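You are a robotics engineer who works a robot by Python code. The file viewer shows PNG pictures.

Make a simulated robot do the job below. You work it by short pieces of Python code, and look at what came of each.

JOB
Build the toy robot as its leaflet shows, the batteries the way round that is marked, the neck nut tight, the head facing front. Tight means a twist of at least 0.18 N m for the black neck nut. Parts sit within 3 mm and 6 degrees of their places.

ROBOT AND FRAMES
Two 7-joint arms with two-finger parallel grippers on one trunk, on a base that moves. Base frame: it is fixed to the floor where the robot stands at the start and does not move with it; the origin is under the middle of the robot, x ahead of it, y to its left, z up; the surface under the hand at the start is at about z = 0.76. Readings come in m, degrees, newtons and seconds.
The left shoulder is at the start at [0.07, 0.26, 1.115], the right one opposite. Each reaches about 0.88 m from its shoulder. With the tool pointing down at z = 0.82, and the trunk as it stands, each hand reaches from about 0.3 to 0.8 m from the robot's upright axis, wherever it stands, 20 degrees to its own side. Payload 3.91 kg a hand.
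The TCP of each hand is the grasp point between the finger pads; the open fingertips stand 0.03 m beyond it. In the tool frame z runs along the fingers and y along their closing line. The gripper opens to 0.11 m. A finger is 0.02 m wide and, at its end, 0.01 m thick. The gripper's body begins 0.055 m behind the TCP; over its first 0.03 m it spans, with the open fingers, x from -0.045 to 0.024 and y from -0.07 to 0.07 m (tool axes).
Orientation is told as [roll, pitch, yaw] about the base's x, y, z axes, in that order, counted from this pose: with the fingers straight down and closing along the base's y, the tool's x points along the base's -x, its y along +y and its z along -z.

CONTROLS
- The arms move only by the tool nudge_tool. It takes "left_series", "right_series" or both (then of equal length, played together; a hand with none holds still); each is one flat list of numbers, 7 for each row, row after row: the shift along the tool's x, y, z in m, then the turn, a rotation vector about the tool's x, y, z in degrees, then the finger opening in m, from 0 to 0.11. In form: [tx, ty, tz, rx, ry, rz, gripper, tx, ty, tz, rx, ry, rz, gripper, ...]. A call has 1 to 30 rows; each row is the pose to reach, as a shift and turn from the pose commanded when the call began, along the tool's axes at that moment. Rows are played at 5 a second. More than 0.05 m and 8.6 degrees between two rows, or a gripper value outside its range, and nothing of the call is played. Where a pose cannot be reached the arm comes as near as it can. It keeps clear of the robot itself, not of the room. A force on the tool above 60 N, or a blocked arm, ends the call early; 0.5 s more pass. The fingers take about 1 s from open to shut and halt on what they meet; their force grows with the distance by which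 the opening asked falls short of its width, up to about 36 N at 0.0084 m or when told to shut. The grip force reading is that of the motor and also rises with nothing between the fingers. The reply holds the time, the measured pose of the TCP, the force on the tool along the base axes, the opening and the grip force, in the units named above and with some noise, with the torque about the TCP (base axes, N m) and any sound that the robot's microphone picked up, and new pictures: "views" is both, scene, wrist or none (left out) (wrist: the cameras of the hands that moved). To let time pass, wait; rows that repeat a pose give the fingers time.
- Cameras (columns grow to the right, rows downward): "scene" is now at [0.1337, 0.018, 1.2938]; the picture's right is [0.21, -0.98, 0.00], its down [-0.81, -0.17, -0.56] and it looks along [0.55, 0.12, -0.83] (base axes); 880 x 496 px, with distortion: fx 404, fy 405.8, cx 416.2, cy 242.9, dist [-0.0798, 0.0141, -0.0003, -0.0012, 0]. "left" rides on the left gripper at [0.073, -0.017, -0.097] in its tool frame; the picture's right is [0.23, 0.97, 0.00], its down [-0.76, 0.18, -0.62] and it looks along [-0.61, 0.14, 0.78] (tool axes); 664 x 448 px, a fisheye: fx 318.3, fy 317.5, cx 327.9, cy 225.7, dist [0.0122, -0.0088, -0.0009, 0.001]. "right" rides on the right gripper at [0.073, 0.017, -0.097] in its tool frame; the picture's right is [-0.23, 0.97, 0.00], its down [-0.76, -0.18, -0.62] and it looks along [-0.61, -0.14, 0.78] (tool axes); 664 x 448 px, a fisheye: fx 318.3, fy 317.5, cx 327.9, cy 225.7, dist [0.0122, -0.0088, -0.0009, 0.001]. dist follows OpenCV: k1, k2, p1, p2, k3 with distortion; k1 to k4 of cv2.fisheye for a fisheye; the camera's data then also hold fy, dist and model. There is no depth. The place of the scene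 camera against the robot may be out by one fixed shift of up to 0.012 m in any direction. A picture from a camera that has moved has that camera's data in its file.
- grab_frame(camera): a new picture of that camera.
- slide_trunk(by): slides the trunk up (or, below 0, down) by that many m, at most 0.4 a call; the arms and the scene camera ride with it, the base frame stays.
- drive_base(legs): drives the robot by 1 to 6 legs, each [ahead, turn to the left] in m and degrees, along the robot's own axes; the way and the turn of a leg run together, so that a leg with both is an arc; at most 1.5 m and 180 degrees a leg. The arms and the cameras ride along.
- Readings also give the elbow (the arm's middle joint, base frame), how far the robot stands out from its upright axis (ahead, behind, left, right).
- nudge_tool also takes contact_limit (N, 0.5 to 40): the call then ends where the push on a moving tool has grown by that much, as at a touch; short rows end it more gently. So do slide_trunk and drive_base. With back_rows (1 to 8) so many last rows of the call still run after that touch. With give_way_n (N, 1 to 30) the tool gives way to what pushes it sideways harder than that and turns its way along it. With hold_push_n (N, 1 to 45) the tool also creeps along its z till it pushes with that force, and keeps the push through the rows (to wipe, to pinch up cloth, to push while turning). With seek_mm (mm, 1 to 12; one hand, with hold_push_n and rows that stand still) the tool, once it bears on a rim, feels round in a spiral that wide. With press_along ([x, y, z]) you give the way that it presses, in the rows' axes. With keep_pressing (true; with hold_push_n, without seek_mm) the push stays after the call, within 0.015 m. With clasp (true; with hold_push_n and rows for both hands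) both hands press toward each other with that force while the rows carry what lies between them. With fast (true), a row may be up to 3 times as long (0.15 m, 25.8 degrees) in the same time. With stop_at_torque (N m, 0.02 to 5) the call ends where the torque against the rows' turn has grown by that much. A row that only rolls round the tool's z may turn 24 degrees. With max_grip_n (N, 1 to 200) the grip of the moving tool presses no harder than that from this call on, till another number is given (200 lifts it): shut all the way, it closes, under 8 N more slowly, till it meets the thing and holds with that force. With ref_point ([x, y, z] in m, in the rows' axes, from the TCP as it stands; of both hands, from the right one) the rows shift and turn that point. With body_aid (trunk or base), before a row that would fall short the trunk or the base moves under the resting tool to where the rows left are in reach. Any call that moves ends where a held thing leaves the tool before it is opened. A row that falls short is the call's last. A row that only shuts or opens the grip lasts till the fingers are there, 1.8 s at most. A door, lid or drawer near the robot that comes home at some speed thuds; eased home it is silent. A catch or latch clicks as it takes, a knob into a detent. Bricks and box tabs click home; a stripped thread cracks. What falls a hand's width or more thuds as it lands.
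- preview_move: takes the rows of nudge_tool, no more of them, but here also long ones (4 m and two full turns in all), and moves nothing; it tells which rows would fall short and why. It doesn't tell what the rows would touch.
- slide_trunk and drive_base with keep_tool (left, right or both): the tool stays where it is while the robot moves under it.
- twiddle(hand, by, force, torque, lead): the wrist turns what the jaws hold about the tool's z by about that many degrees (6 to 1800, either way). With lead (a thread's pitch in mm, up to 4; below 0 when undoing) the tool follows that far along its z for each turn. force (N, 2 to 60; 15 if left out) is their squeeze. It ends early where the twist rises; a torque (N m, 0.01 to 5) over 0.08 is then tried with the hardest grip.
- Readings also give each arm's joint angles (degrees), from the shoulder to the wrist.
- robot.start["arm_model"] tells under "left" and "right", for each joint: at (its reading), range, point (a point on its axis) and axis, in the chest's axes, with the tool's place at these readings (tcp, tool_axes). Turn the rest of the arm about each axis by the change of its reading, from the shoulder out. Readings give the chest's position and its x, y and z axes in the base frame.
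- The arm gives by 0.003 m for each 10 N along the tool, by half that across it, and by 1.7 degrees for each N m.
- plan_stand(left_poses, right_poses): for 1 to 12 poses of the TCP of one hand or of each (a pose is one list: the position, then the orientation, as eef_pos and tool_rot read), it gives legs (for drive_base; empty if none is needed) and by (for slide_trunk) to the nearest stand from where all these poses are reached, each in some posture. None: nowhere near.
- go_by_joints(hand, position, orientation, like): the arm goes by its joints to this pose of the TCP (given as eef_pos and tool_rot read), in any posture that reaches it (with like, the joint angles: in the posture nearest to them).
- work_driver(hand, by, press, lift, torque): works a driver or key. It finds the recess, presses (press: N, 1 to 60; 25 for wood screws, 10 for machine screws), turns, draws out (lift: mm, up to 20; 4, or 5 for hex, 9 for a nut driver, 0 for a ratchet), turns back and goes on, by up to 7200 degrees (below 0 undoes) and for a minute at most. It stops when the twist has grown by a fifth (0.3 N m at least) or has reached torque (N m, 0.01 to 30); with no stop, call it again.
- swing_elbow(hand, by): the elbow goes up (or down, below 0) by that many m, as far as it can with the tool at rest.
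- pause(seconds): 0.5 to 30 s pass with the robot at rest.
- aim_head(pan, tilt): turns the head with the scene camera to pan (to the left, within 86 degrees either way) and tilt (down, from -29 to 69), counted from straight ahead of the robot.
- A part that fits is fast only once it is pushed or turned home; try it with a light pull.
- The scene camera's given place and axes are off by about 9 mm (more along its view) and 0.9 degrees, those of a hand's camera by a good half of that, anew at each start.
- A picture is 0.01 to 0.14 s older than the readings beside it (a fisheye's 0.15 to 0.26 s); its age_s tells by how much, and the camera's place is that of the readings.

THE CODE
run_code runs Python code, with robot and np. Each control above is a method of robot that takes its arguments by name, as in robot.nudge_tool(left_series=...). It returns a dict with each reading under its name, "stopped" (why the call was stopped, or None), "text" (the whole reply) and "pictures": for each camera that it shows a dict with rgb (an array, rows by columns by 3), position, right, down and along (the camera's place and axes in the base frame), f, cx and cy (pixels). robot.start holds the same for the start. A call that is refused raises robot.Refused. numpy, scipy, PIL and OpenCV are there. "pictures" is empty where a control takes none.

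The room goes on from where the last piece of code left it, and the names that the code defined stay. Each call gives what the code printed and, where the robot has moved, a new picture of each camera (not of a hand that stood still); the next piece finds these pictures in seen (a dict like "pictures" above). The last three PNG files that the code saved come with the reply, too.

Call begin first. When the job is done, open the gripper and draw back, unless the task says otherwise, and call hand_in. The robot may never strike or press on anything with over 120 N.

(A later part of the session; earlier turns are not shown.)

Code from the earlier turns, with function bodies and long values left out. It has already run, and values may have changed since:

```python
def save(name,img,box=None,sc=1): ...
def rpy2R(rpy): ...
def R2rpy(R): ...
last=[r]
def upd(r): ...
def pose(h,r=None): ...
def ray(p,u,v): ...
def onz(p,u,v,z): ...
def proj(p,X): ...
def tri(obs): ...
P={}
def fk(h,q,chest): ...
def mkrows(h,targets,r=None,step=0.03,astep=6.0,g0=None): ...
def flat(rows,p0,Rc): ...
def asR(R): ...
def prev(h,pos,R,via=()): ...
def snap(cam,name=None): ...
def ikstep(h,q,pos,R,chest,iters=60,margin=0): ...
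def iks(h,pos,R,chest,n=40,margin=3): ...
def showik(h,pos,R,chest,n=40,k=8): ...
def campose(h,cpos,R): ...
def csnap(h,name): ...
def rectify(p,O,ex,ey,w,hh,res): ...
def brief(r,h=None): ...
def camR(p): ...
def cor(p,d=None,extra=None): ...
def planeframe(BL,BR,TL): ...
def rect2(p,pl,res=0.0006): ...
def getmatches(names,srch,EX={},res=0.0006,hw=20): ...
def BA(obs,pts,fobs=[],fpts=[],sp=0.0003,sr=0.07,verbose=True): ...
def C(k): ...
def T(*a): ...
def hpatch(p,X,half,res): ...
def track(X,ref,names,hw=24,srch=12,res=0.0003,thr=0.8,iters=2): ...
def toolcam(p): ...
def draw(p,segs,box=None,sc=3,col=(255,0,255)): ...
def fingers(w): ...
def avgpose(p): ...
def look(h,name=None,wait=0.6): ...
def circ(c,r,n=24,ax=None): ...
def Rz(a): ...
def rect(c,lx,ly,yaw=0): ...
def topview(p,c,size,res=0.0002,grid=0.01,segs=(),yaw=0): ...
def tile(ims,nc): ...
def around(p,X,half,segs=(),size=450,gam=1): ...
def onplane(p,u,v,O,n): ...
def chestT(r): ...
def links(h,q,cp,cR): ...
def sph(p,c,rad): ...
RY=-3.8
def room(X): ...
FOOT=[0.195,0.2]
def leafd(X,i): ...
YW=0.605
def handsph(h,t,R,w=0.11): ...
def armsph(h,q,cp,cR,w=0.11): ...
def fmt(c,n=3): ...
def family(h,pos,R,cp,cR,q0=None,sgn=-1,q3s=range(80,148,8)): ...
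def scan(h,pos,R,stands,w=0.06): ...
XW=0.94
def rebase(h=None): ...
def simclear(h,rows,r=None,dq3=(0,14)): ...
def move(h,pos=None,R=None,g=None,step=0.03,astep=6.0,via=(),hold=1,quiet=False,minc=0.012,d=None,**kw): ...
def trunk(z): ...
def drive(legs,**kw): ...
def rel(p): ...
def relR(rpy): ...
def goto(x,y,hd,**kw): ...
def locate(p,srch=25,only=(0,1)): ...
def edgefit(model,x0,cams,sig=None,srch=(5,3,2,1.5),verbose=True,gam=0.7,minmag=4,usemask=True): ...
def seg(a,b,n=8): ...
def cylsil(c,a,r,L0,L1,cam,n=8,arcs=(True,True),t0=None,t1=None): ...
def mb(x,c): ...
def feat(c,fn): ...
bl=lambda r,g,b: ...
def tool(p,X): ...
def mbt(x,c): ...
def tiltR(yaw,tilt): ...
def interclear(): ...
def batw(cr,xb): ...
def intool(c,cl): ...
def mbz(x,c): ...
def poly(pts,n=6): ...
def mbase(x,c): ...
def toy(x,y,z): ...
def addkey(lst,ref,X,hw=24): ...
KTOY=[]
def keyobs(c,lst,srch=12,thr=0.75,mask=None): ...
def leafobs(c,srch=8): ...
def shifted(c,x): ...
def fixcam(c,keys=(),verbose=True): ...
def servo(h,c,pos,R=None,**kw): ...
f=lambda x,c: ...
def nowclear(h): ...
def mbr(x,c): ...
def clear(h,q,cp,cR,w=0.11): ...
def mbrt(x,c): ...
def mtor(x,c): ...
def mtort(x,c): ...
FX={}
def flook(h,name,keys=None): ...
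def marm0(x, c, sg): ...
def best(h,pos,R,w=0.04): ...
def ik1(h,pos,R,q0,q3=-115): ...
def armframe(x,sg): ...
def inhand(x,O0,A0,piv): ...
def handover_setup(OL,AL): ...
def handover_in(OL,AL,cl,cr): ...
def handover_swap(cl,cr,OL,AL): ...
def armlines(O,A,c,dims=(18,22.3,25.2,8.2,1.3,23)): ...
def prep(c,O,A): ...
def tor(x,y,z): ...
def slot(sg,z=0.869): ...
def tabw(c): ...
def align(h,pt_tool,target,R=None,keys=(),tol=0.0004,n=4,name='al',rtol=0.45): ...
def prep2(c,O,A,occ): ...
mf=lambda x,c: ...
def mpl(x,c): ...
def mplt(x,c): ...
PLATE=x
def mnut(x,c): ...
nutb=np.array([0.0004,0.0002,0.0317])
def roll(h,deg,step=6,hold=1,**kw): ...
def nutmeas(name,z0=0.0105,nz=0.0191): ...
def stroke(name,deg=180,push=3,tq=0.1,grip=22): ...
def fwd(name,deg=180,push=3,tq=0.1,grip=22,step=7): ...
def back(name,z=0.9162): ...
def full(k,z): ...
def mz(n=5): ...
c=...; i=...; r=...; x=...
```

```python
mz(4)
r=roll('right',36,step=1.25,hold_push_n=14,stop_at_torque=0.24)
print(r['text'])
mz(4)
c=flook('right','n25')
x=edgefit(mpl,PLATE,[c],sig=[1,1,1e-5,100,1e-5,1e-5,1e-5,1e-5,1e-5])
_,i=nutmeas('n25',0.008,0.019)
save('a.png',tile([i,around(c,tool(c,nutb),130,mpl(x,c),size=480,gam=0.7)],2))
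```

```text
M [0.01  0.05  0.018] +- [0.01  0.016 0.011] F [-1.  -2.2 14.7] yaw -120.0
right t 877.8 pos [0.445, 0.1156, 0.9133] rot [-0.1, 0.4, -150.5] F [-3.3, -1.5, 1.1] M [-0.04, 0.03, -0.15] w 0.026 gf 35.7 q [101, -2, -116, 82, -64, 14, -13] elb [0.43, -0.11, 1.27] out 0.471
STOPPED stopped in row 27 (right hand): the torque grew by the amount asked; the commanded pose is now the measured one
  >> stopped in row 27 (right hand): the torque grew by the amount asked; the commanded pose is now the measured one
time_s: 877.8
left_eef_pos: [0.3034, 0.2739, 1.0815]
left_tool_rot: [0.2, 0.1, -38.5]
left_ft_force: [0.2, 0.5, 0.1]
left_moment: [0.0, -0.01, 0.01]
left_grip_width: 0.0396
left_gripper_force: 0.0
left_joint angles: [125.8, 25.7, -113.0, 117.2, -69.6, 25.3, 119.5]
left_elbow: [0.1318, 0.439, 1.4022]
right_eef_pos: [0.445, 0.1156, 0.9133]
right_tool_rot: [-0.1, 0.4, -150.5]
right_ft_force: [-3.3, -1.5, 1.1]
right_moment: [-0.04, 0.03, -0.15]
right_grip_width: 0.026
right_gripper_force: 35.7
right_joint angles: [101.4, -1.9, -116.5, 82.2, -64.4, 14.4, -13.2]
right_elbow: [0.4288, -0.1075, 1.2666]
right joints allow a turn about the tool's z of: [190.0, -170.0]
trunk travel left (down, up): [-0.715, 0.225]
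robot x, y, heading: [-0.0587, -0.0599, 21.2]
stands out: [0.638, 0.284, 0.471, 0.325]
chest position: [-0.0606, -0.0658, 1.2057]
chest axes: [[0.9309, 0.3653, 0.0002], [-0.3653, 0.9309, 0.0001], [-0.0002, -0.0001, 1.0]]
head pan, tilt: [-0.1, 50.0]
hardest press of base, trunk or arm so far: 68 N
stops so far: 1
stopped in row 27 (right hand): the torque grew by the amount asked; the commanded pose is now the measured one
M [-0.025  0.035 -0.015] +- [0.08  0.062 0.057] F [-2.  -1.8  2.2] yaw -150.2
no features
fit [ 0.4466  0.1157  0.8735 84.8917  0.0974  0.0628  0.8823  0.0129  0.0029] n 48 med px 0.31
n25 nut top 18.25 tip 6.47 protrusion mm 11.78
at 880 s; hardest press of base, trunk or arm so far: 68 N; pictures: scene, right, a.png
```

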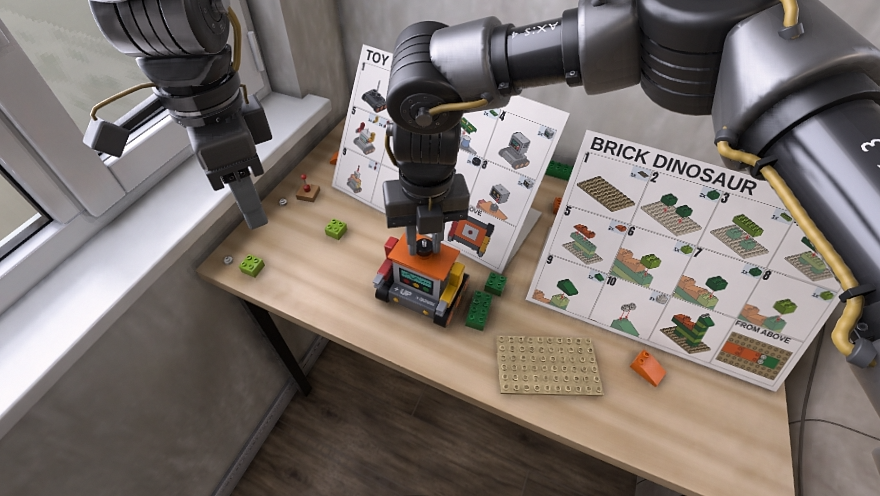

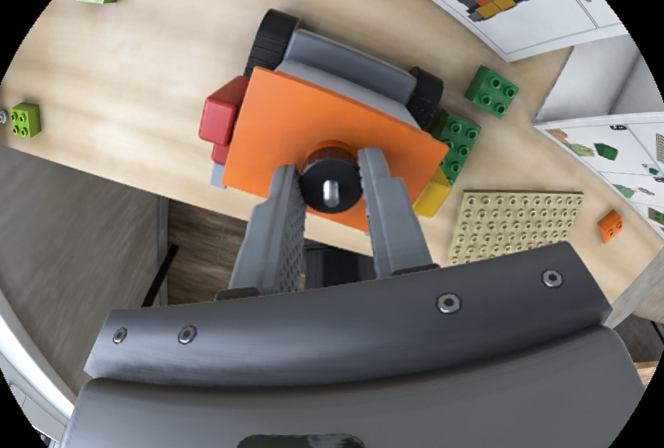

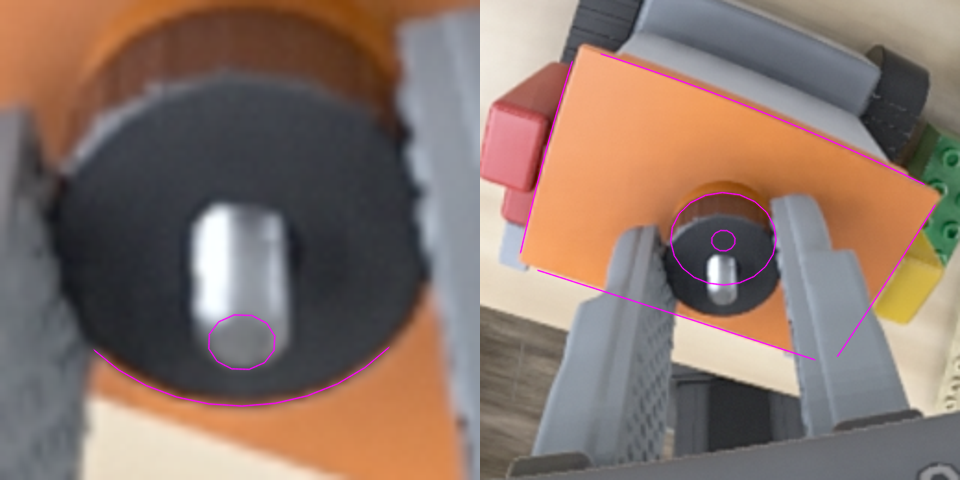

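```python
for tq in(0.20,0.25):
    r=upd(robot.nudge_tool(right_series=[0,0,0,0,0,0,0]*6,hold_push_n=12,keep_pressing=True));rebase('right')
    M=mz(3);y0=last[0]['right_tool_rot'][2]
    r=roll('right',15,step=1.0,hold_push_n=12,stop_at_torque=tq)
    print('tq',tq,'turned',round(y0-r['right_tool_rot'][2],1))
mz(3)
c=flook('right','n26')
x=edgefit(mpl,PLATE,[c],sig=[1,1,1e-5,100,1e-5,1e-5,1e-5,1e-5,1e-5])
```

```text
M [-0.123 -0.03   0.05 ] +- [0.033 0.057 0.022] F [-2.3 -2.4 11.3] yaw -150.2
right t 884.4 pos [0.4453, 0.1157, 0.9132] rot [0.0, 0.5, -151.1] F [-1.8, -1.5, 1.6] M [0.07, -0.01, -0.02] w 0.026 gf 36.4 q [101, -2, -116, 82, -65, 14, -13] elb [0.43, -0.11, 1.26] out 0.471
STOPPED stopped in row 3 (right hand): the torque grew by the amount asked; the commanded pose is now the measured one
  >> stopped in row 3 (right hand): the torque grew by the amount asked; the commanded pose is now the measured one
tq 0.2 turned 0.9
M [-0.037  0.053  0.05 ] +- [0.039 0.086 0.016] F [-2.3 -2.3 12. ] yaw -151.0
right t 888.5 pos [0.4466, 0.1153, 0.9134] rot [0.1, 0.5, -152.1] F [-1.1, -2.0, 3.0] M [0.19, 0.07, -0.03] w 0.026 gf 35.7 q [101, -2, -116, 82, -65, 14, -12] elb [0.43, -0.11, 1.27] out 0.471
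STOPPED stopped in row 3 (right hand): the torque grew by the amount asked; the commanded pose is now the measured one
  >> stopped in row 3 (right hand): the torque grew by the amount asked; the commanded pose is now the measured one
tq 0.25 turned 1.1
M [ 0.11  0.11 -0.01] +- [0.033 0.051 0.016] F [-2.2 -2.3  2.6] yaw -152.0
no features
fit [ 0.4474  0.1155  0.8735 84.7118  0.0974  0.0628  0.8823  0.0129  0.0029] n 50 med px 0.25
at 891 s; hardest press of base, trunk or arm so far: 68 N; pictures: scene
```

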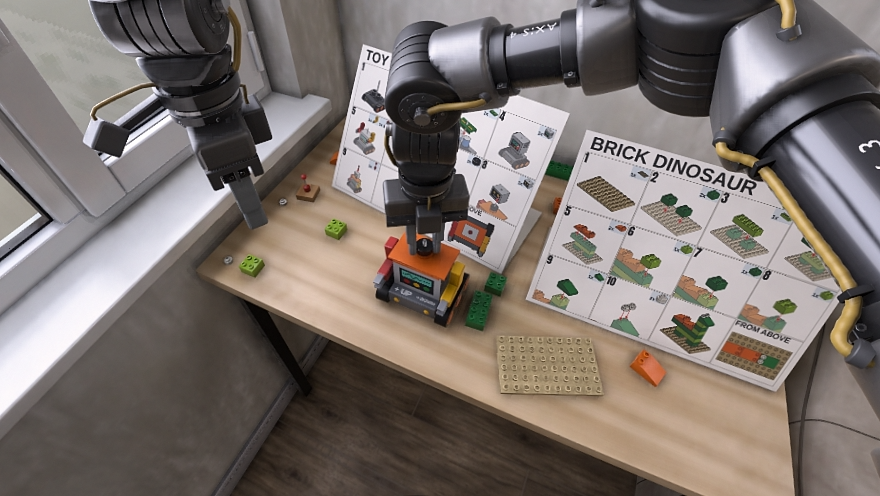

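```python
r=upd(robot.nudge_tool(right_series=[0,0,0,0,0,0,0]*6,hold_push_n=14,keep_pressing=True));rebase('right')
M=mz(3);y0=last[0]['right_tool_rot'][2]
r=roll('right',10,step=1.0,hold_push_n=14,stop_at_torque=0.30)
print('turned',round(y0-r['right_tool_rot'][2],1))
move('right',g=0.045,hold=3)
move('right',d=[0,0,0.05],step=0.012,quiet=True)
move('right',R=[0,0,-95],quiet=True)
c=flook('right','n27')
x=edgefit(mpl,[0.447,0.116,*PLATE[2:]],[c],sig=[1,1,1e-5,100,1e-5,1e-5,1e-5,1e-5,1e-5])
s=look('scene','s31')
save('a.png',tile([around(c,np.array([0.4468,0.116,0.88]),120,size=600),around(cor(s),np.array([0.4468,0.1163,0.86]),70,size=600)],2))
```

```text
M [-0.04   0.063  0.02 ] +- [0.037 0.033 0.   ] F [-2.6 -2.8 13.4] yaw -152.0
right t 897.0 pos [0.4467, 0.1155, 0.913] rot [0.1, 0.6, -161.2] F [-0.1, -2.4, 13.7] M [-0.11, -0.02, 0.22] w 0.026 gf 35.9 q [100, -2, -115, 81, -67, 13, -4] elb [0.44, -0.11, 1.26] out 0.471
turned 9.2
right t 899.0 pos [0.447, 0.1156, 0.913] rot [0.1, 0.5, -161.2] F [-0.5, 0.5, 0.4] M [0.01, -0.04, 0.01] w 0.0451 gf 0.0 q [100, -2, -114, 82, -67, 13, -4] elb [0.43, -0.11, 1.26] out 0.471
fix right 12 0 [ 0.77  0.45  0.25 -0.   -0.02  0.02] res 0.03 toy marks off mm []
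fit [ 0.4474  0.1161  0.8735 84.2725  0.0974  0.0628  0.8823  0.0129  0.0029] n 57 med px 0.18
at 905 s; hardest press of base, trunk or arm so far: 68 N; pictures: scene, right, a.png
```

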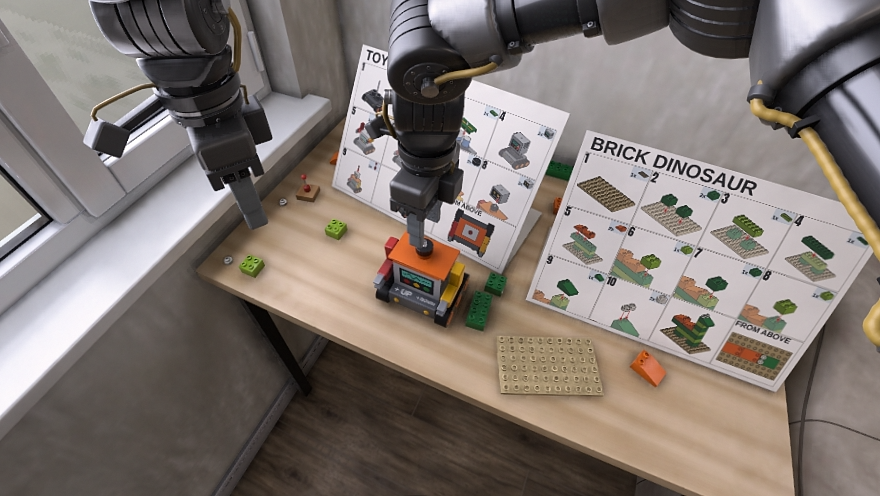

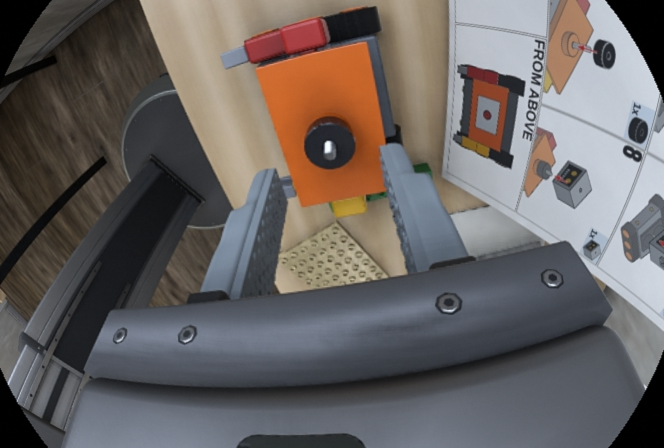

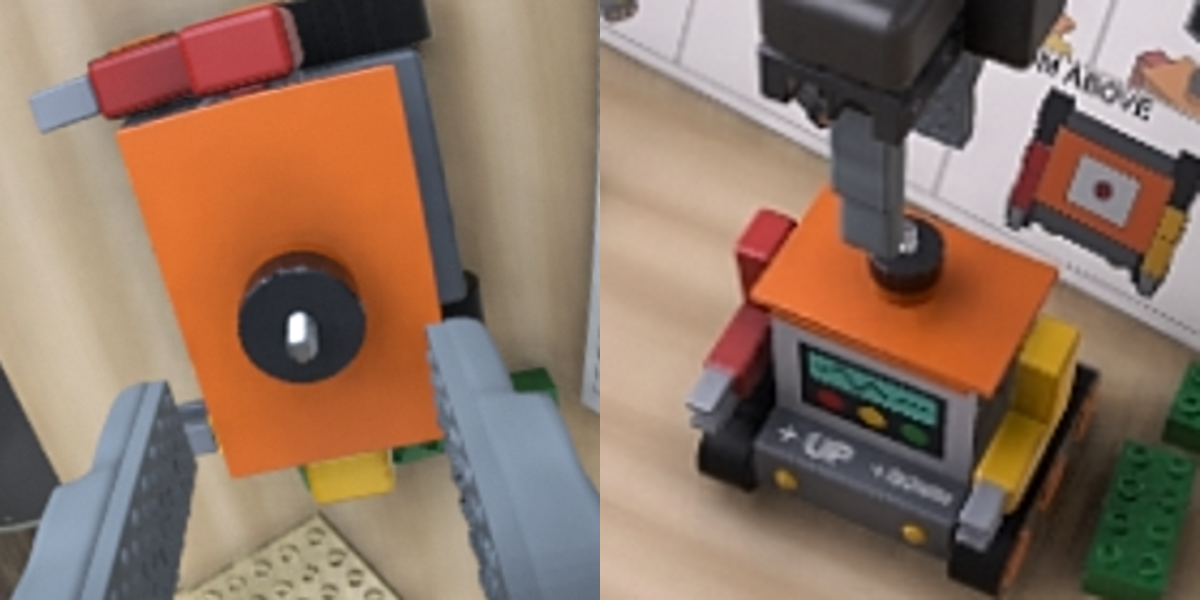

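```python
KTOY_OLD=KTOY
views=[FX['n27']]
move('right',[0.447,0.116,0.965],[0,0,-50],g=0.07,quiet=True);views.append(flook('right','n28',keys=()))
move('right',[0.447,0.116,0.965],[0,0,-170],quiet=True)
move('right',[0.447,0.116,0.965],[0,0,-255],quiet=True);views.append(flook('right','n29',keys=()))
def mneck(x,c):
    d=c['position']-np.array([x[0],x[1],0]);a0=np.arctan2(d[1],d[0]);an=np.linspace(-1.4,1.4,15)
    ring=lambda r,z,a:np.stack([x[0]+r*np.cos(a),x[1]+r*np.sin(a),np.full(len(a),z)],1)
    return [ring(0.0137,x[2],a0+np.pi+an),circ([x[0],x[1],x[3]],0.0022,12)]
NECK=edgefit(mneck,[0.4472,0.1162,0.895,0.9068],views,sig=[1,1,0.002,0.002],usemask=False,srch=(3,2,1.5))
PL3=edgefit(mpl,[0.4474,0.116,*PLATE[2:]],views,sig=[1,1,1e-3,100,1e-5,1e-5,1e-5,1e-5,1e-5])
save('a.png',tile([around(c,NECK[:3],45,mneck(NECK,c),size=500,gam=0.7) for c in views],3))
print(KTOY)
```

```text
fix right 24 0 [ 1.09  0.66 -0.03 -0.   -0.01  0.1 ] res 0.06 toy marks off mm [[1.6, -0.8], [1.9, -0.7], [2.7, -1.0]]
fix right 33 0 [ 0.49  0.53  0.42 -0.01  0.02  0.03] res 0.05 toy marks off mm []
fit [0.447  0.1159 0.8945 0.9066] n 80 med px 0.17
fit [ 0.4472  0.1161  0.8735 84.3197  0.0974  0.0628  0.8823  0.0129  0.0029] n 157 med px 0.41
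[(array([0.4099, 0.1523, 0.8008]), array([[115, 115, 114, ..., 107, 107, 107],
       [115, 115, 114, ..., 107, 107, 107],
       [115, 115, 114, ..., 107, 107, 107],
       ...,
       [115, 114, 114, ..., 114, 114, 114],
       [116, 115, 115, ..., 113, 113, 113],
       [116, 116, 115, ..., 113, 113, 113]], shape=(49, 49), dtype=uint8)), (array([0.4085, 0.1344, 0.8008]), array([[121, 121, 119, ...,  96,  96,  97],
       [125, 125, 123, ...,  97,  97,  97],
       [136, 135, 132, ...,  98,  98,  98],
       ...,
       [107, 107, 107, ..., 110, 110, 110],
       [107, 107, 107, ..., 109, 109, 109],
       [107, 107, 108, ..., 109, 109, 109]], shape=(49, 49), dtype=uint8)), (array([0.4035, 0.0985, 0.8006]), array([[101, 101, 101, ..., 109, 109, 109],
       [103, 103, 102, ..., 109, 109, 109],
       [107, 107, 107, ..., 109, 109, 109],
       ...,
       [120, 120, 119, ..., 116, 116, 116],
       [125, 125, 124, ..., 114, 114, 115],
       [127, 127, 126, ..., 113, 114, 114]], shape=(49, 49), dtype=uint8))]
at 916 s; hardest press of base, trunk or arm so far: 68 N; pictures: scene, right, a.png
```

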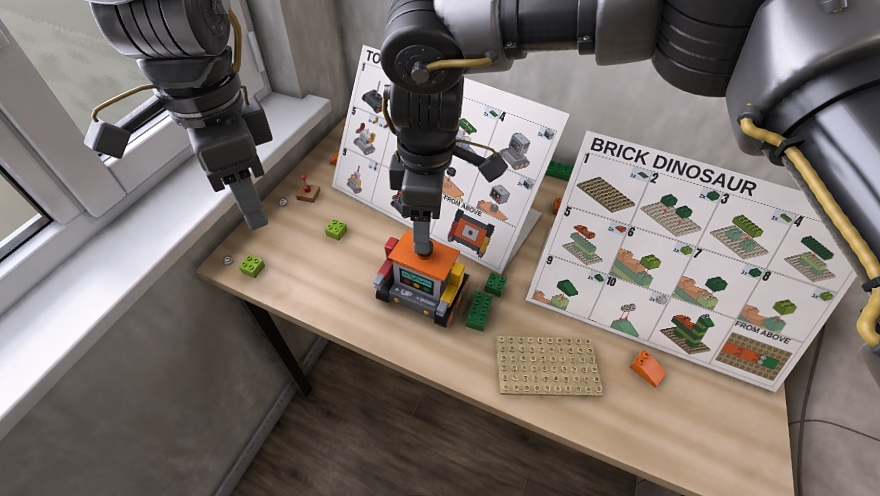

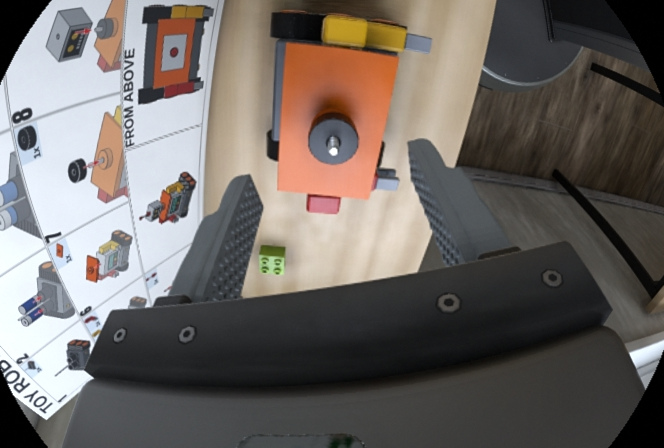

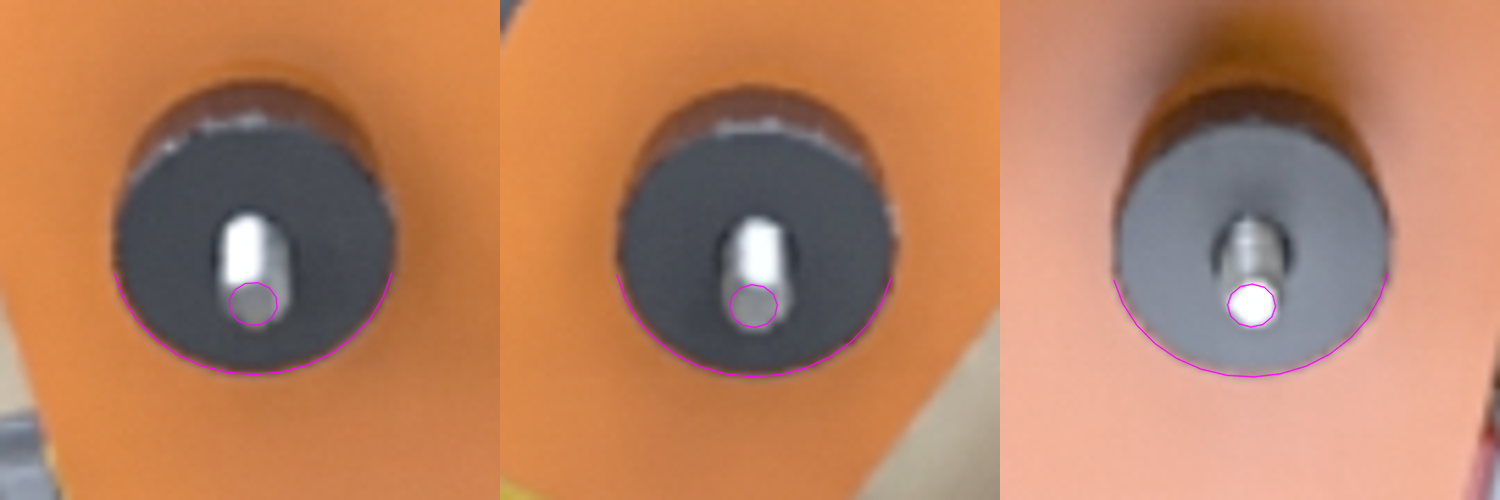

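```python
KTOY=[(X+np.array([0.0022,-0.0003,0]),t) for X,t in KTOY_OLD]
ROD=np.array([0.4470,0.1160,0])
move('right',[0.44,0.09,1.03],[0,0,-200],g=0.03,quiet=True)
move('right',rel([0.42,-0.2,-0.07]),relR([0,0,-180]))
move('left',rel([0.39,0.12,-0.08]),relR([0,0,-90]),g=0.056)
interclear();nowclear('left');nowclear('right')
HD=np.array([0.8691,0.2424,0.7961])
save('a.png',tile([around(C(k),HD,60,size=500,gam=0.7) for k in['g0','g1','g2','g3','g4','l2']],3))
for k in['g0','g1','g2','g3','g4','l2']: print(k,P[k]['cam'],P[k].get('tcp'),np.round(P[k]['position'],3))
```

```text
right t 920.5 pos [0.401, -0.0986, 1.1276] rot [0.1, -0.1, -159.3] F [-0.1, -0.2, -0.4] M [-0.01, 0.0, 0.0] w 0.0298 gf 0.2 q [135, 30, -112, 126, -68, 32, 5] elb [0.39, -0.34, 1.44] out 0.472
left t 922.3 pos [0.2566, 0.1894, 1.1239] rot [0.3, 0.2, -68.5] F [-0.9, -0.1, -0.4] M [0.0, -0.03, -0.01] w 0.0555 gf 0.1 q [132, 20, -104, 127, -66, 32, 109] elb [0.13, 0.39, 1.45] out 0.43
hands apart 193 mm hand hand
   now left/elbow 121 sill/hand 355 toyleaf/hand 403 dinoleaf/hand 425
   now dinoleaf/hand 227 toyleaf/cam 264 back/cam 430 sill/hand 596
g0 left [0.8313 0.2198 1.1   ] [0.821 0.295 1.197]
g1 left [0.8485 0.3026 1.0788] [0.839 0.377 1.176]
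g2 left [0.8626 0.369  1.068 ] [0.869 0.443 1.166]
g3 left [0.8681 0.3997 0.9996] [0.874 0.475 1.098]
g4 left [0.872  0.4097 0.9213] [0.878 0.484 1.019]
l2 left None [0.673 0.403 1.317]
at 922 s; hardest press of base, trunk or arm so far: 68 N; pictures: scene, right, left, a.png
```

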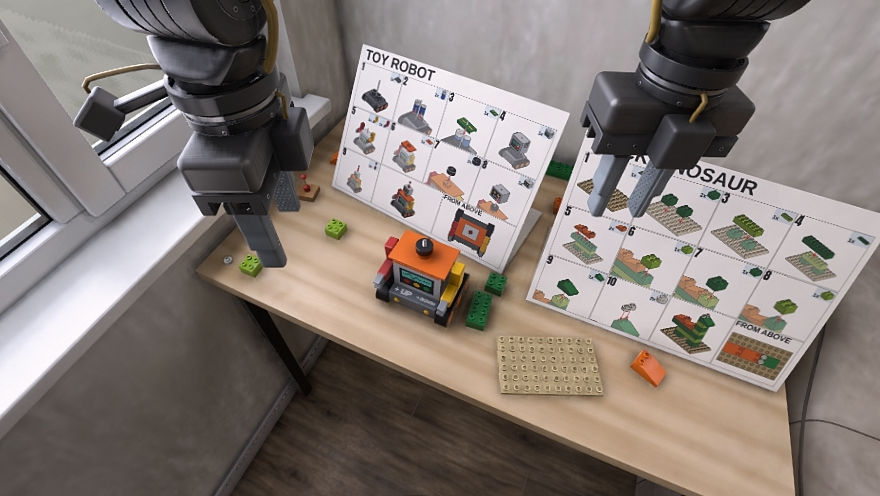

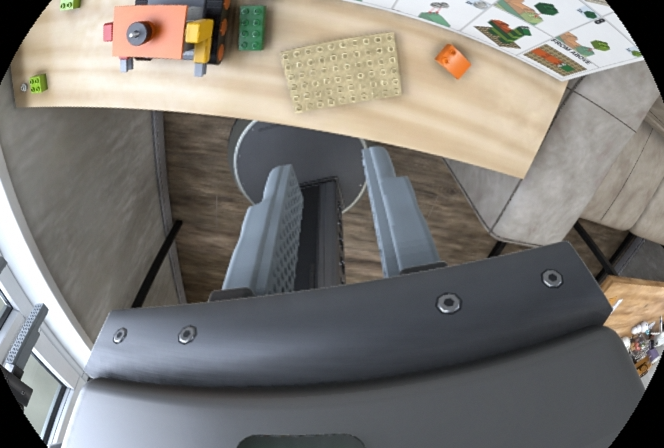

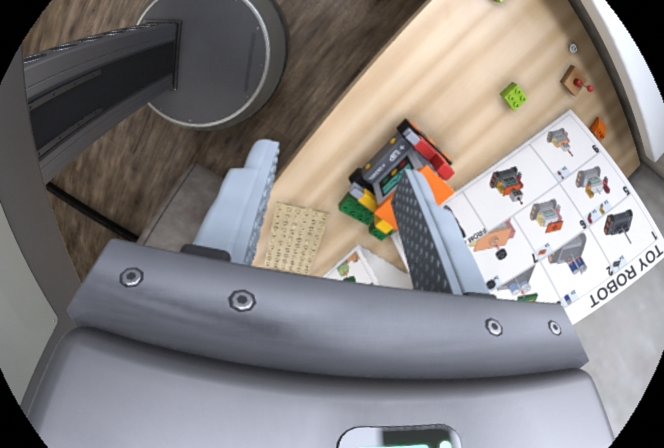

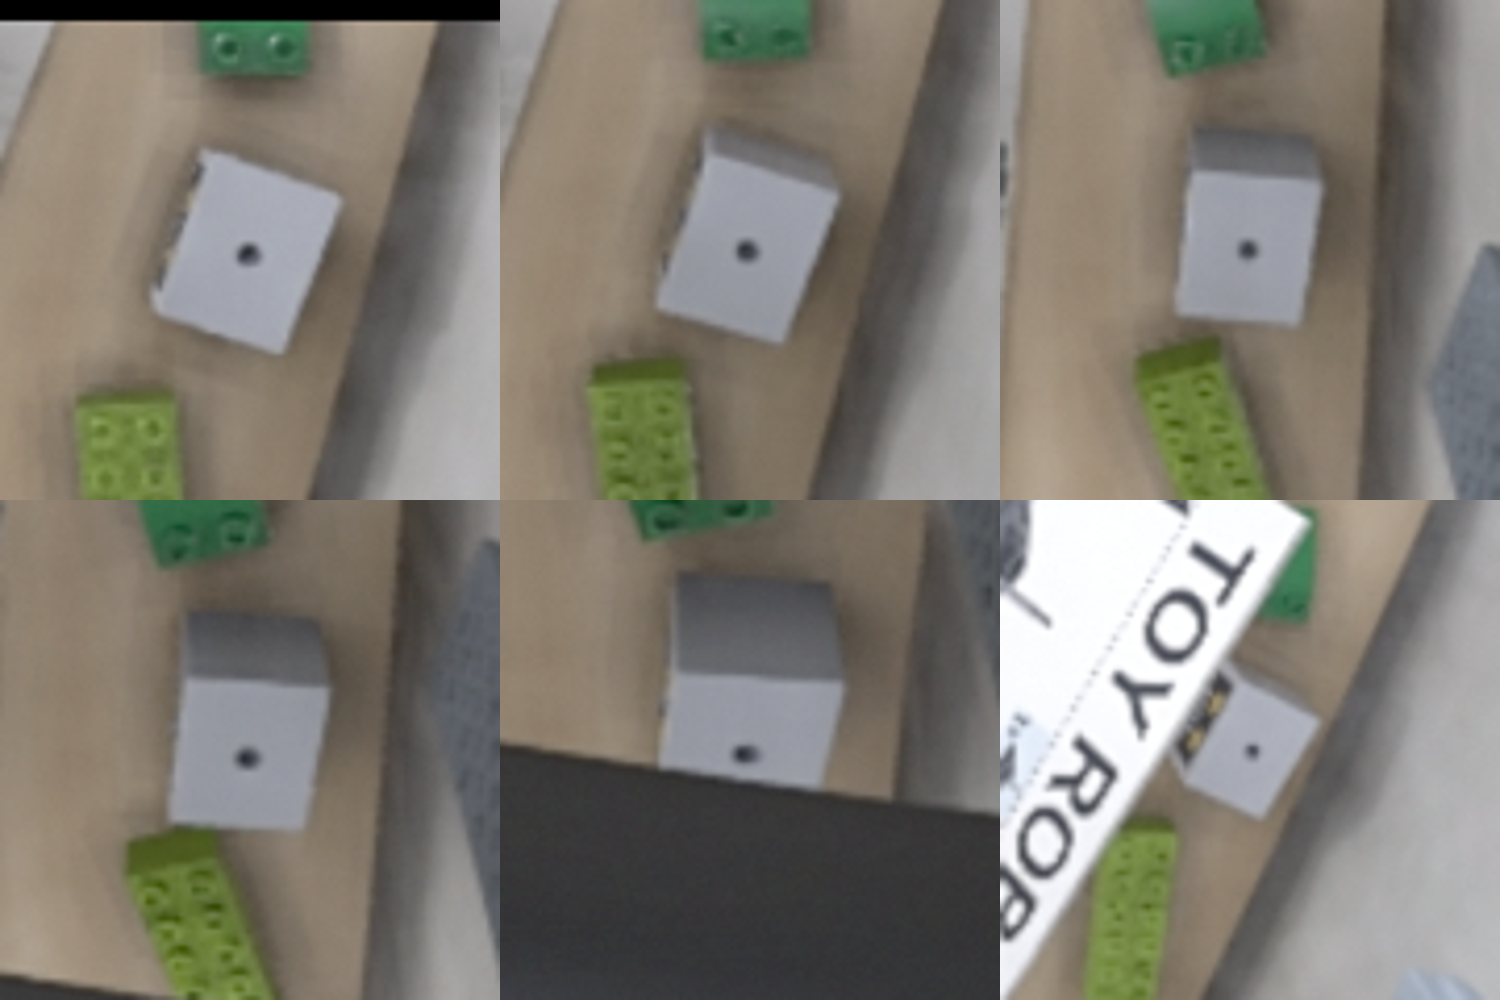

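```python
def mhead(x,c): return poly(rect(x[:3],x[4],x[5],x[3]),8)+[circ(x[:3],x[6],12)]
cams=[C(k) for k in['g0','g1','g2','g3']]
HF=edgefit(mhead,[*HD,-15,0.038,0.046,0.0025],cams,sig=[1,1,0.003,100,1,1,1])
save('a.png',tile([around(c,HD,40,mhead(HF,c),size=400,gam=0.7) for c in cams],4))
for yaw in(HF[3]-90,HF[3]-180,HF[3]):
    print('yaw',yaw);scan('left',np.array([HF[0],HF[1],0.803]),rpy2R([0,0,yaw]),[(0.28,-0.08,-2.3,1.23),(0.28,-0.08,-2.3,1.18)],w=0.056)
print(FOOT,XW,YW,RY)
```

```text
fit [  0.8678   0.2426   0.7966 -10.3449   0.0408   0.0521   0.0029] n 183 med px 0.36
yaw -100.34488932681234
(0.28, -0.08, -2.3, 1.23) 
     [  79.   35. -105.   72.  -67.   -2.   29.] back/hand 16 toyleaf/hand 34 left/elbow 122
     [  86.   33. -120.   74.  -58.    5.   35.] back/hand 16 toyleaf/hand 34 left/elbow 130
     [  91.   31. -132.   76.  -49.   10.   41.] back/hand 16 toyleaf/hand 34 sill/cam 132
     [  95.   27. -145.   78.  -39.   14.   48.] back/hand 16 toyleaf/hand 34 sill/cam 132
(0.28, -0.08, -2.3, 1.18) 
     [  85.   37. -105.   77.  -72.   -0.   33.] back/hand 16 toyleaf/hand 34 left/elbow 111
     [  92.   35. -120.   80.  -62.    6.   38.] back/hand 16 toyleaf/hand 34 left/elbow 120
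     [  97.   32. -132.   82.  -53.   11.   43.] back/hand 16 toyleaf/hand 34 sill/cam 132
     [ 102.   28. -145.   84.  -42.   15.   49.] back/hand 16 toyleaf/hand 34 sill/cam 132
yaw -190.34488932681234
(0.28, -0.08, -2.3, 1.23) none
(0.28, -0.08, -2.3, 1.18) none
yaw -10.344889326812334
(0.28, -0.08, -2.3, 1.23) 
     [  79.   35. -105.   72.  -67.   -2.  119.] toyleaf/cam 26 back/w5 32 left/elbow 122
     [  86.   33. -120.   74.  -58.    5.  125.] toyleaf/cam 26 back/hand 33 left/elbow 130
     [  91.   31. -132.   76.  -49.   10.  131.] toyleaf/cam 26 back/hand 33 left/elbow 142
     [  95.   27. -145.   78.  -39.   14.  138.] toyleaf/cam 26 back/hand 33 left/elbow 161
(0.28, -0.08, -2.3, 1.18) 
     [  85.   37. -105.   77.  -72.   -0.  123.] toyleaf/cam 26 back/hand 33 left/elbow 111
     [  92.   35. -120.   80.  -62.    6.  128.] toyleaf/cam 26 back/hand 33 left/elbow 120
     [  97.   32. -132.   82.  -53.   11.  133.] toyleaf/cam 26 back/hand 33 left/elbow 132
     [ 102.   28. -145.   84.  -42.   15.  139.] toyleaf/cam 26 back/hand 33 left/elbow 153
[0.195, 0.2] 0.94 0.605 -3.8
at 922 s; hardest press of base, trunk or arm so far: 68 N; pictures: a.png
```

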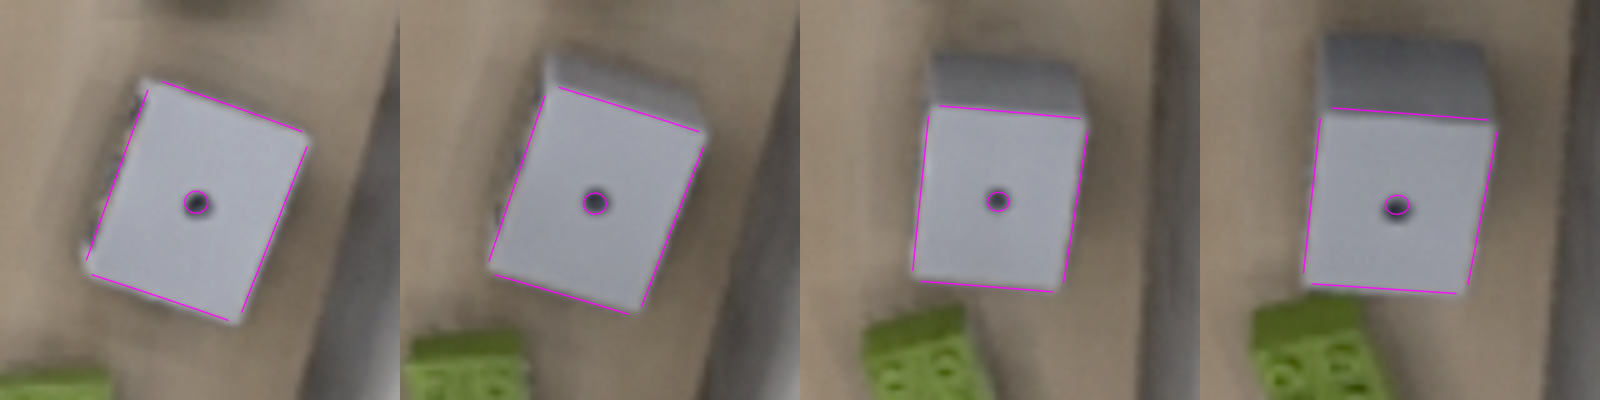

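```python
trunk(1.23)
drive([[0,-23.7]])
print(pose('left')[0],pose('right')[0]);nowclear('left');nowclear('right')
x0=last[0]['robot x, y, heading'][0]
drive([[0.275-x0,0]])
print(pose('left')[0],pose('right')[0]);nowclear('left');nowclear('right')
```

```text
[-0.0598, -0.0674, -1.9] [-0.0605, -0.0642, 1.2302] None ['head pan, tilt: [-0.1, 50.0]', 'hardest press of base, trunk or arm so far: 68 N', 'stops so far: 1']
[0.3318 0.0443 1.1502] [ 0.3503 -0.2772  1.151 ]
   now left/elbow 223 dinoleaf/hand 299 toyleaf/hand 320 sill/upper 439
   now dinoleaf/cam 276 toyleaf/hand 393 back/cam 467 sill/hand 771
[0.2778, -0.0745, -1.2] [0.271, -0.0754, 1.2287] None ['head pan, tilt: [-0.1, 50.0]', 'hardest press of base, trunk or arm so far: 68 N', 'stops so far: 1']
[0.6651 0.0362 1.15  ] [ 0.6852 -0.284   1.1507]
   now toyleaf/hand 89 dinoleaf/hand 134 back/hand 205 left/elbow 209
   now dinoleaf/hand 102 back/cam 134 toyleaf/hand 235 sill/hand 758
at 930 s; hardest press of base, trunk or arm so far: 68 N; pictures: scene, right, left
```

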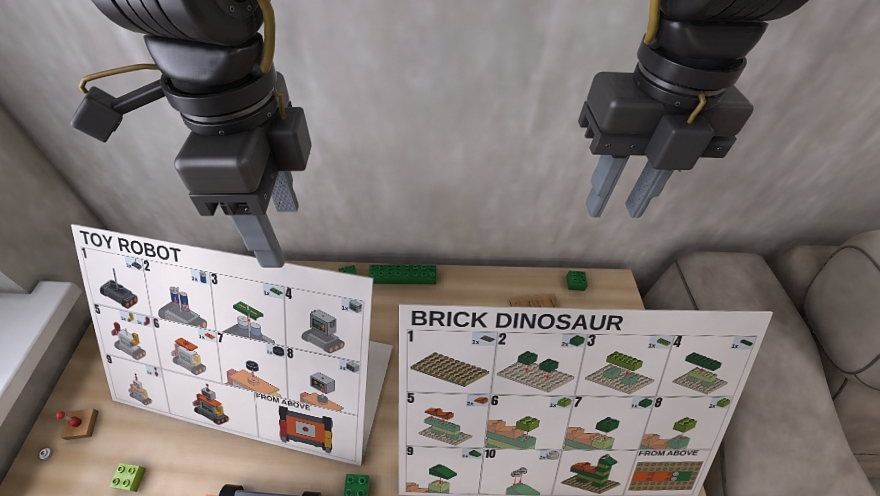

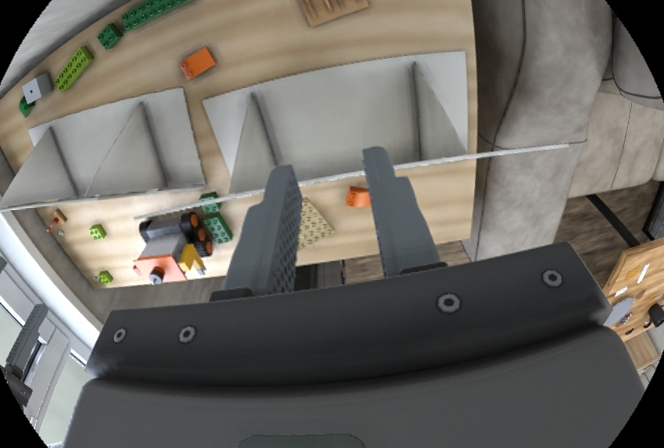

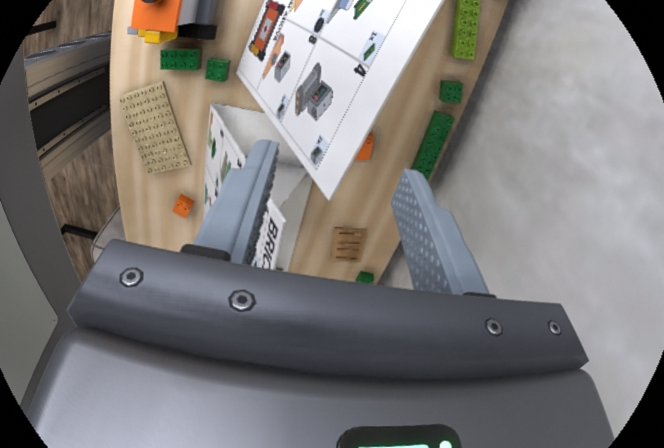

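```python
Rh=rpy2R([0,0,HF[3]-90])
move('left',[0.84,0.235,1.09],Rh,via=[([0.79,0.10,1.125],[0,0,-96])])
nowclear('left')
move('left',[0.855,0.2426,0.97],Rh,step=0.02,contact_limit=10)
nowclear('left')
c0=cor(look('left','hd0'))
x=edgefit(mhead,HF,[c0],sig=[1,1,1e-5,100,1e-4,1e-4,1e-4])
save('a.png',around(c0,HD,70,mhead(x,c0),size=700,gam=0.7))
```

```text
left t 932.3 pos [0.8386, 0.2352, 1.0884] rot [0.0, 0.0, -100.2] F [0.4, 0.1, 0.1] M [0.02, -0.02, 0.0] w 0.0555 gf 0.1 q [125, 33, -129, 94, -70, 27, 46] elb [0.64, 0.36, 1.4] out 0.531
   now back/hand 45 toyleaf/hand 55 left/elbow 120 sill/hand 275
  (pred clearance 29 mm back/hand, ik True)
left t 937.5 pos [0.8546, 0.243, 0.9699] rot [0.0, 0.0, -100.2] F [0.1, -0.3, -0.4] M [-0.01, 0.0, -0.01] w 0.0555 gf 0.1 q [109, 34, -126, 89, -65, 16, 44] elb [0.67, 0.37, 1.32] out 0.538
   now back/hand 30 toyleaf/hand 31 left/elbow 112 sill/hand 212
fit [  0.8679   0.242    0.7966 -10.2734   0.0408   0.0521   0.0033] n 51 med px 0.12
at 938 s; hardest press of base, trunk or arm so far: 68 N; pictures: scene, left, a.png
```

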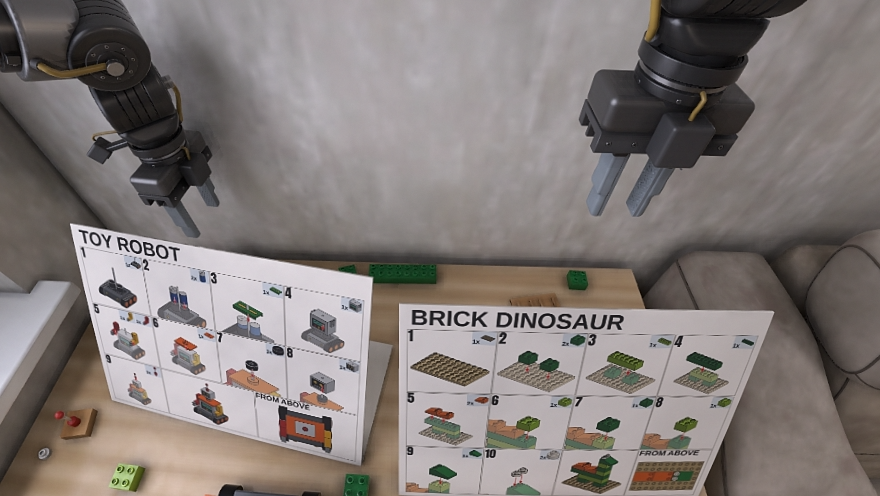

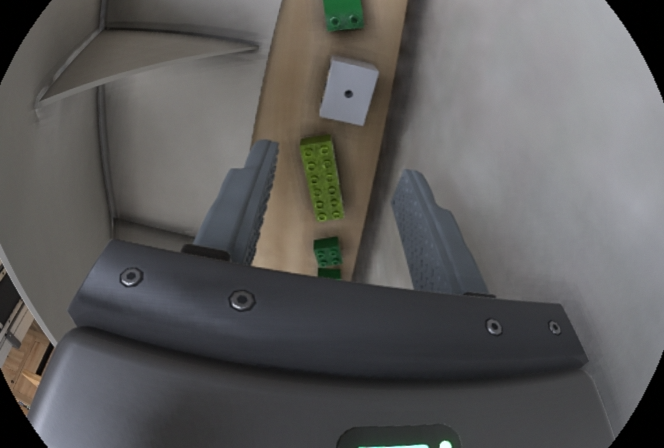

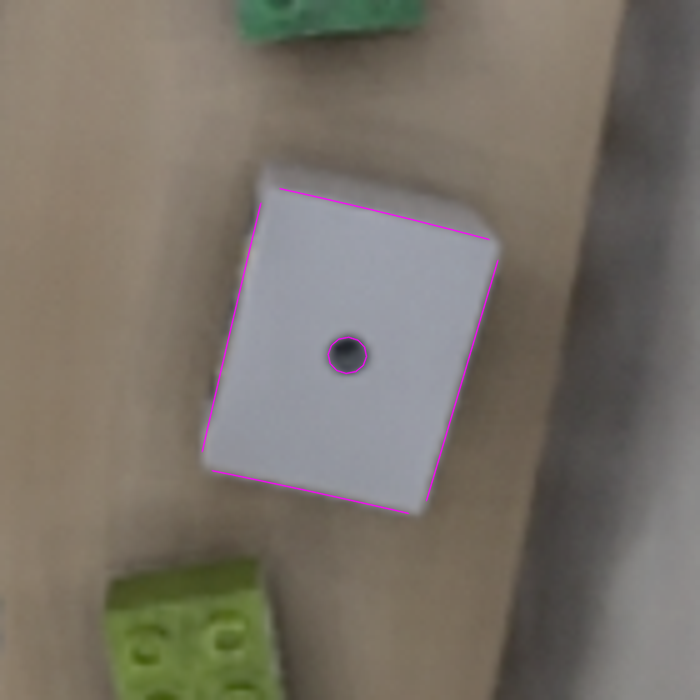

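```python
HF2=x
servo('left',c0,[x[0]-0.001,x[1],0.84],Rh,step=0.012,contact_limit=8,hold=2)
c1=cor(look('left','hd1'))
x=edgefit(mhead,HF2,[c1],sig=[1,1,1e-5,100,1e-4,1e-4,1e-4]);print((x[:3]-c1['pt'])@c1['Rt'])
HF2=x
x=edgefit(mhead,HF2,[c0,c1],sig=[1,1,1e-5,100,1,1,1])
save('a.png',around(c1,HD,100,mhead(x,c1),size=700,gam=0.7));nowclear('left')
```

```text
(pred clearance 17 mm back/hand, ik True)
left t 944.0 pos [0.867, 0.2414, 0.8421] rot [0.0, 0.0, -100.2] F [0.8, -0.1, 0.3] M [0.03, 0.0, 0.02] w 0.0555 gf 0.0 q [93, 31, -127, 78, -56, 10, 40] elb [0.69, 0.35, 1.23] out 0.517
fit [  0.8686   0.2409   0.7966 -10.3171   0.0408   0.0527   0.0036] n 51 med px 0.12
[-0.0001  0.0012  0.0455]
fit [  0.8685   0.241    0.7966 -10.3523   0.0409   0.0527   0.0036] n 95 med px 0.47
   now back/hand 18 toyleaf/hand 46 left/elbow 132 sill/cam 142
at 945 s; hardest press of base, trunk or arm so far: 68 N; pictures: scene, left, a.png
```

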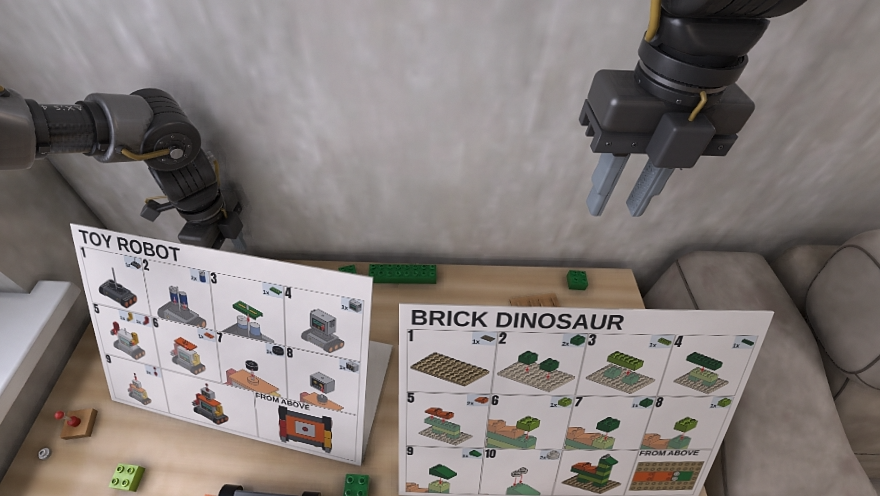

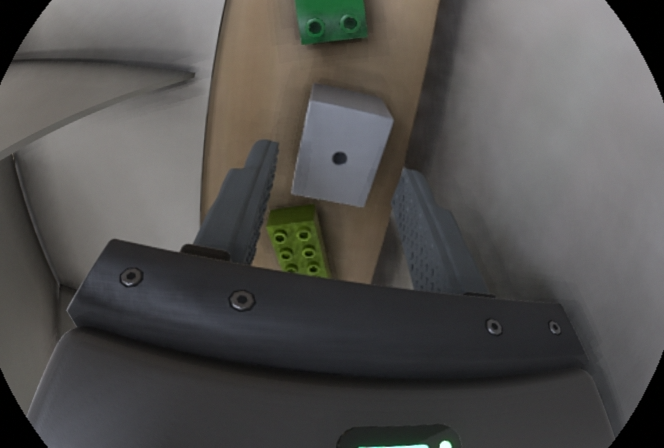

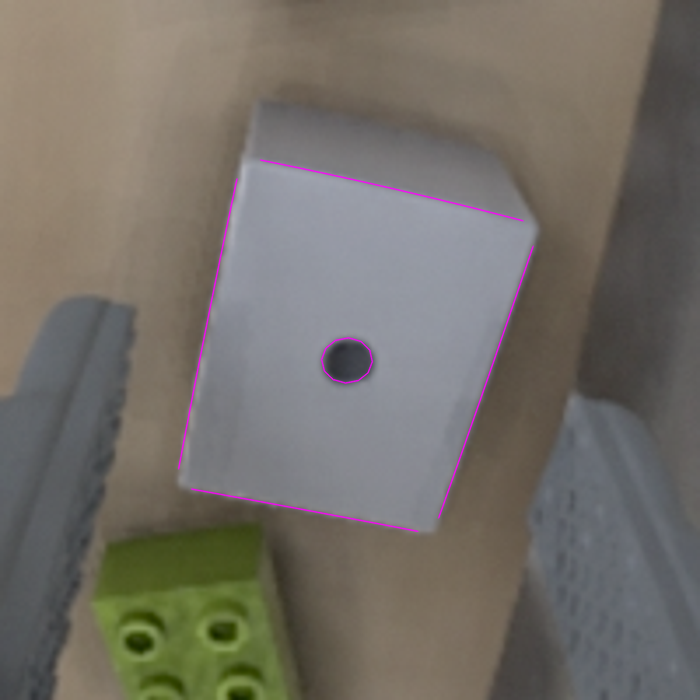

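```python
HF2=x
servo('left',c1,[x[0]-0.0003,x[1],0.800],Rh,step=0.005,contact_limit=6,hold=2)
c2=cor(look('left','hd2'))
x=edgefit(mhead,HF2,[c2],sig=[1,1,1e-5,100,1e-5,1e-5,1e-5]);print((x[:3]-c2['pt'])@c2['Rt'])
save('a.png',around(c2,HD,130,mhead(x,c2),size=700,gam=0.7));nowclear('left')
```

```text
(pred clearance 16 mm back/hand, ik True)
left t 947.0 pos [0.8668, 0.2416, 0.7971] rot [0.0, 0.0, -100.8] F [-1.0, -0.3, 0.1] M [0.03, 0.0, 0.05] w 0.0555 gf 0.1 q [87, 30, -125, 72, -54, 8, 37] elb [0.7, 0.34, 1.19] out 0.508
fit [  0.869    0.2415   0.7966 -10.4384   0.0409   0.0527   0.0036] n 51 med px 0.20
[0.0004 0.0006 0.0009]
   now back/hand 17 toyleaf/hand 33 sill/cam 132 left/elbow 140
at 948 s; hardest press of base, trunk or arm so far: 68 N; pictures: scene, left, a.png
```

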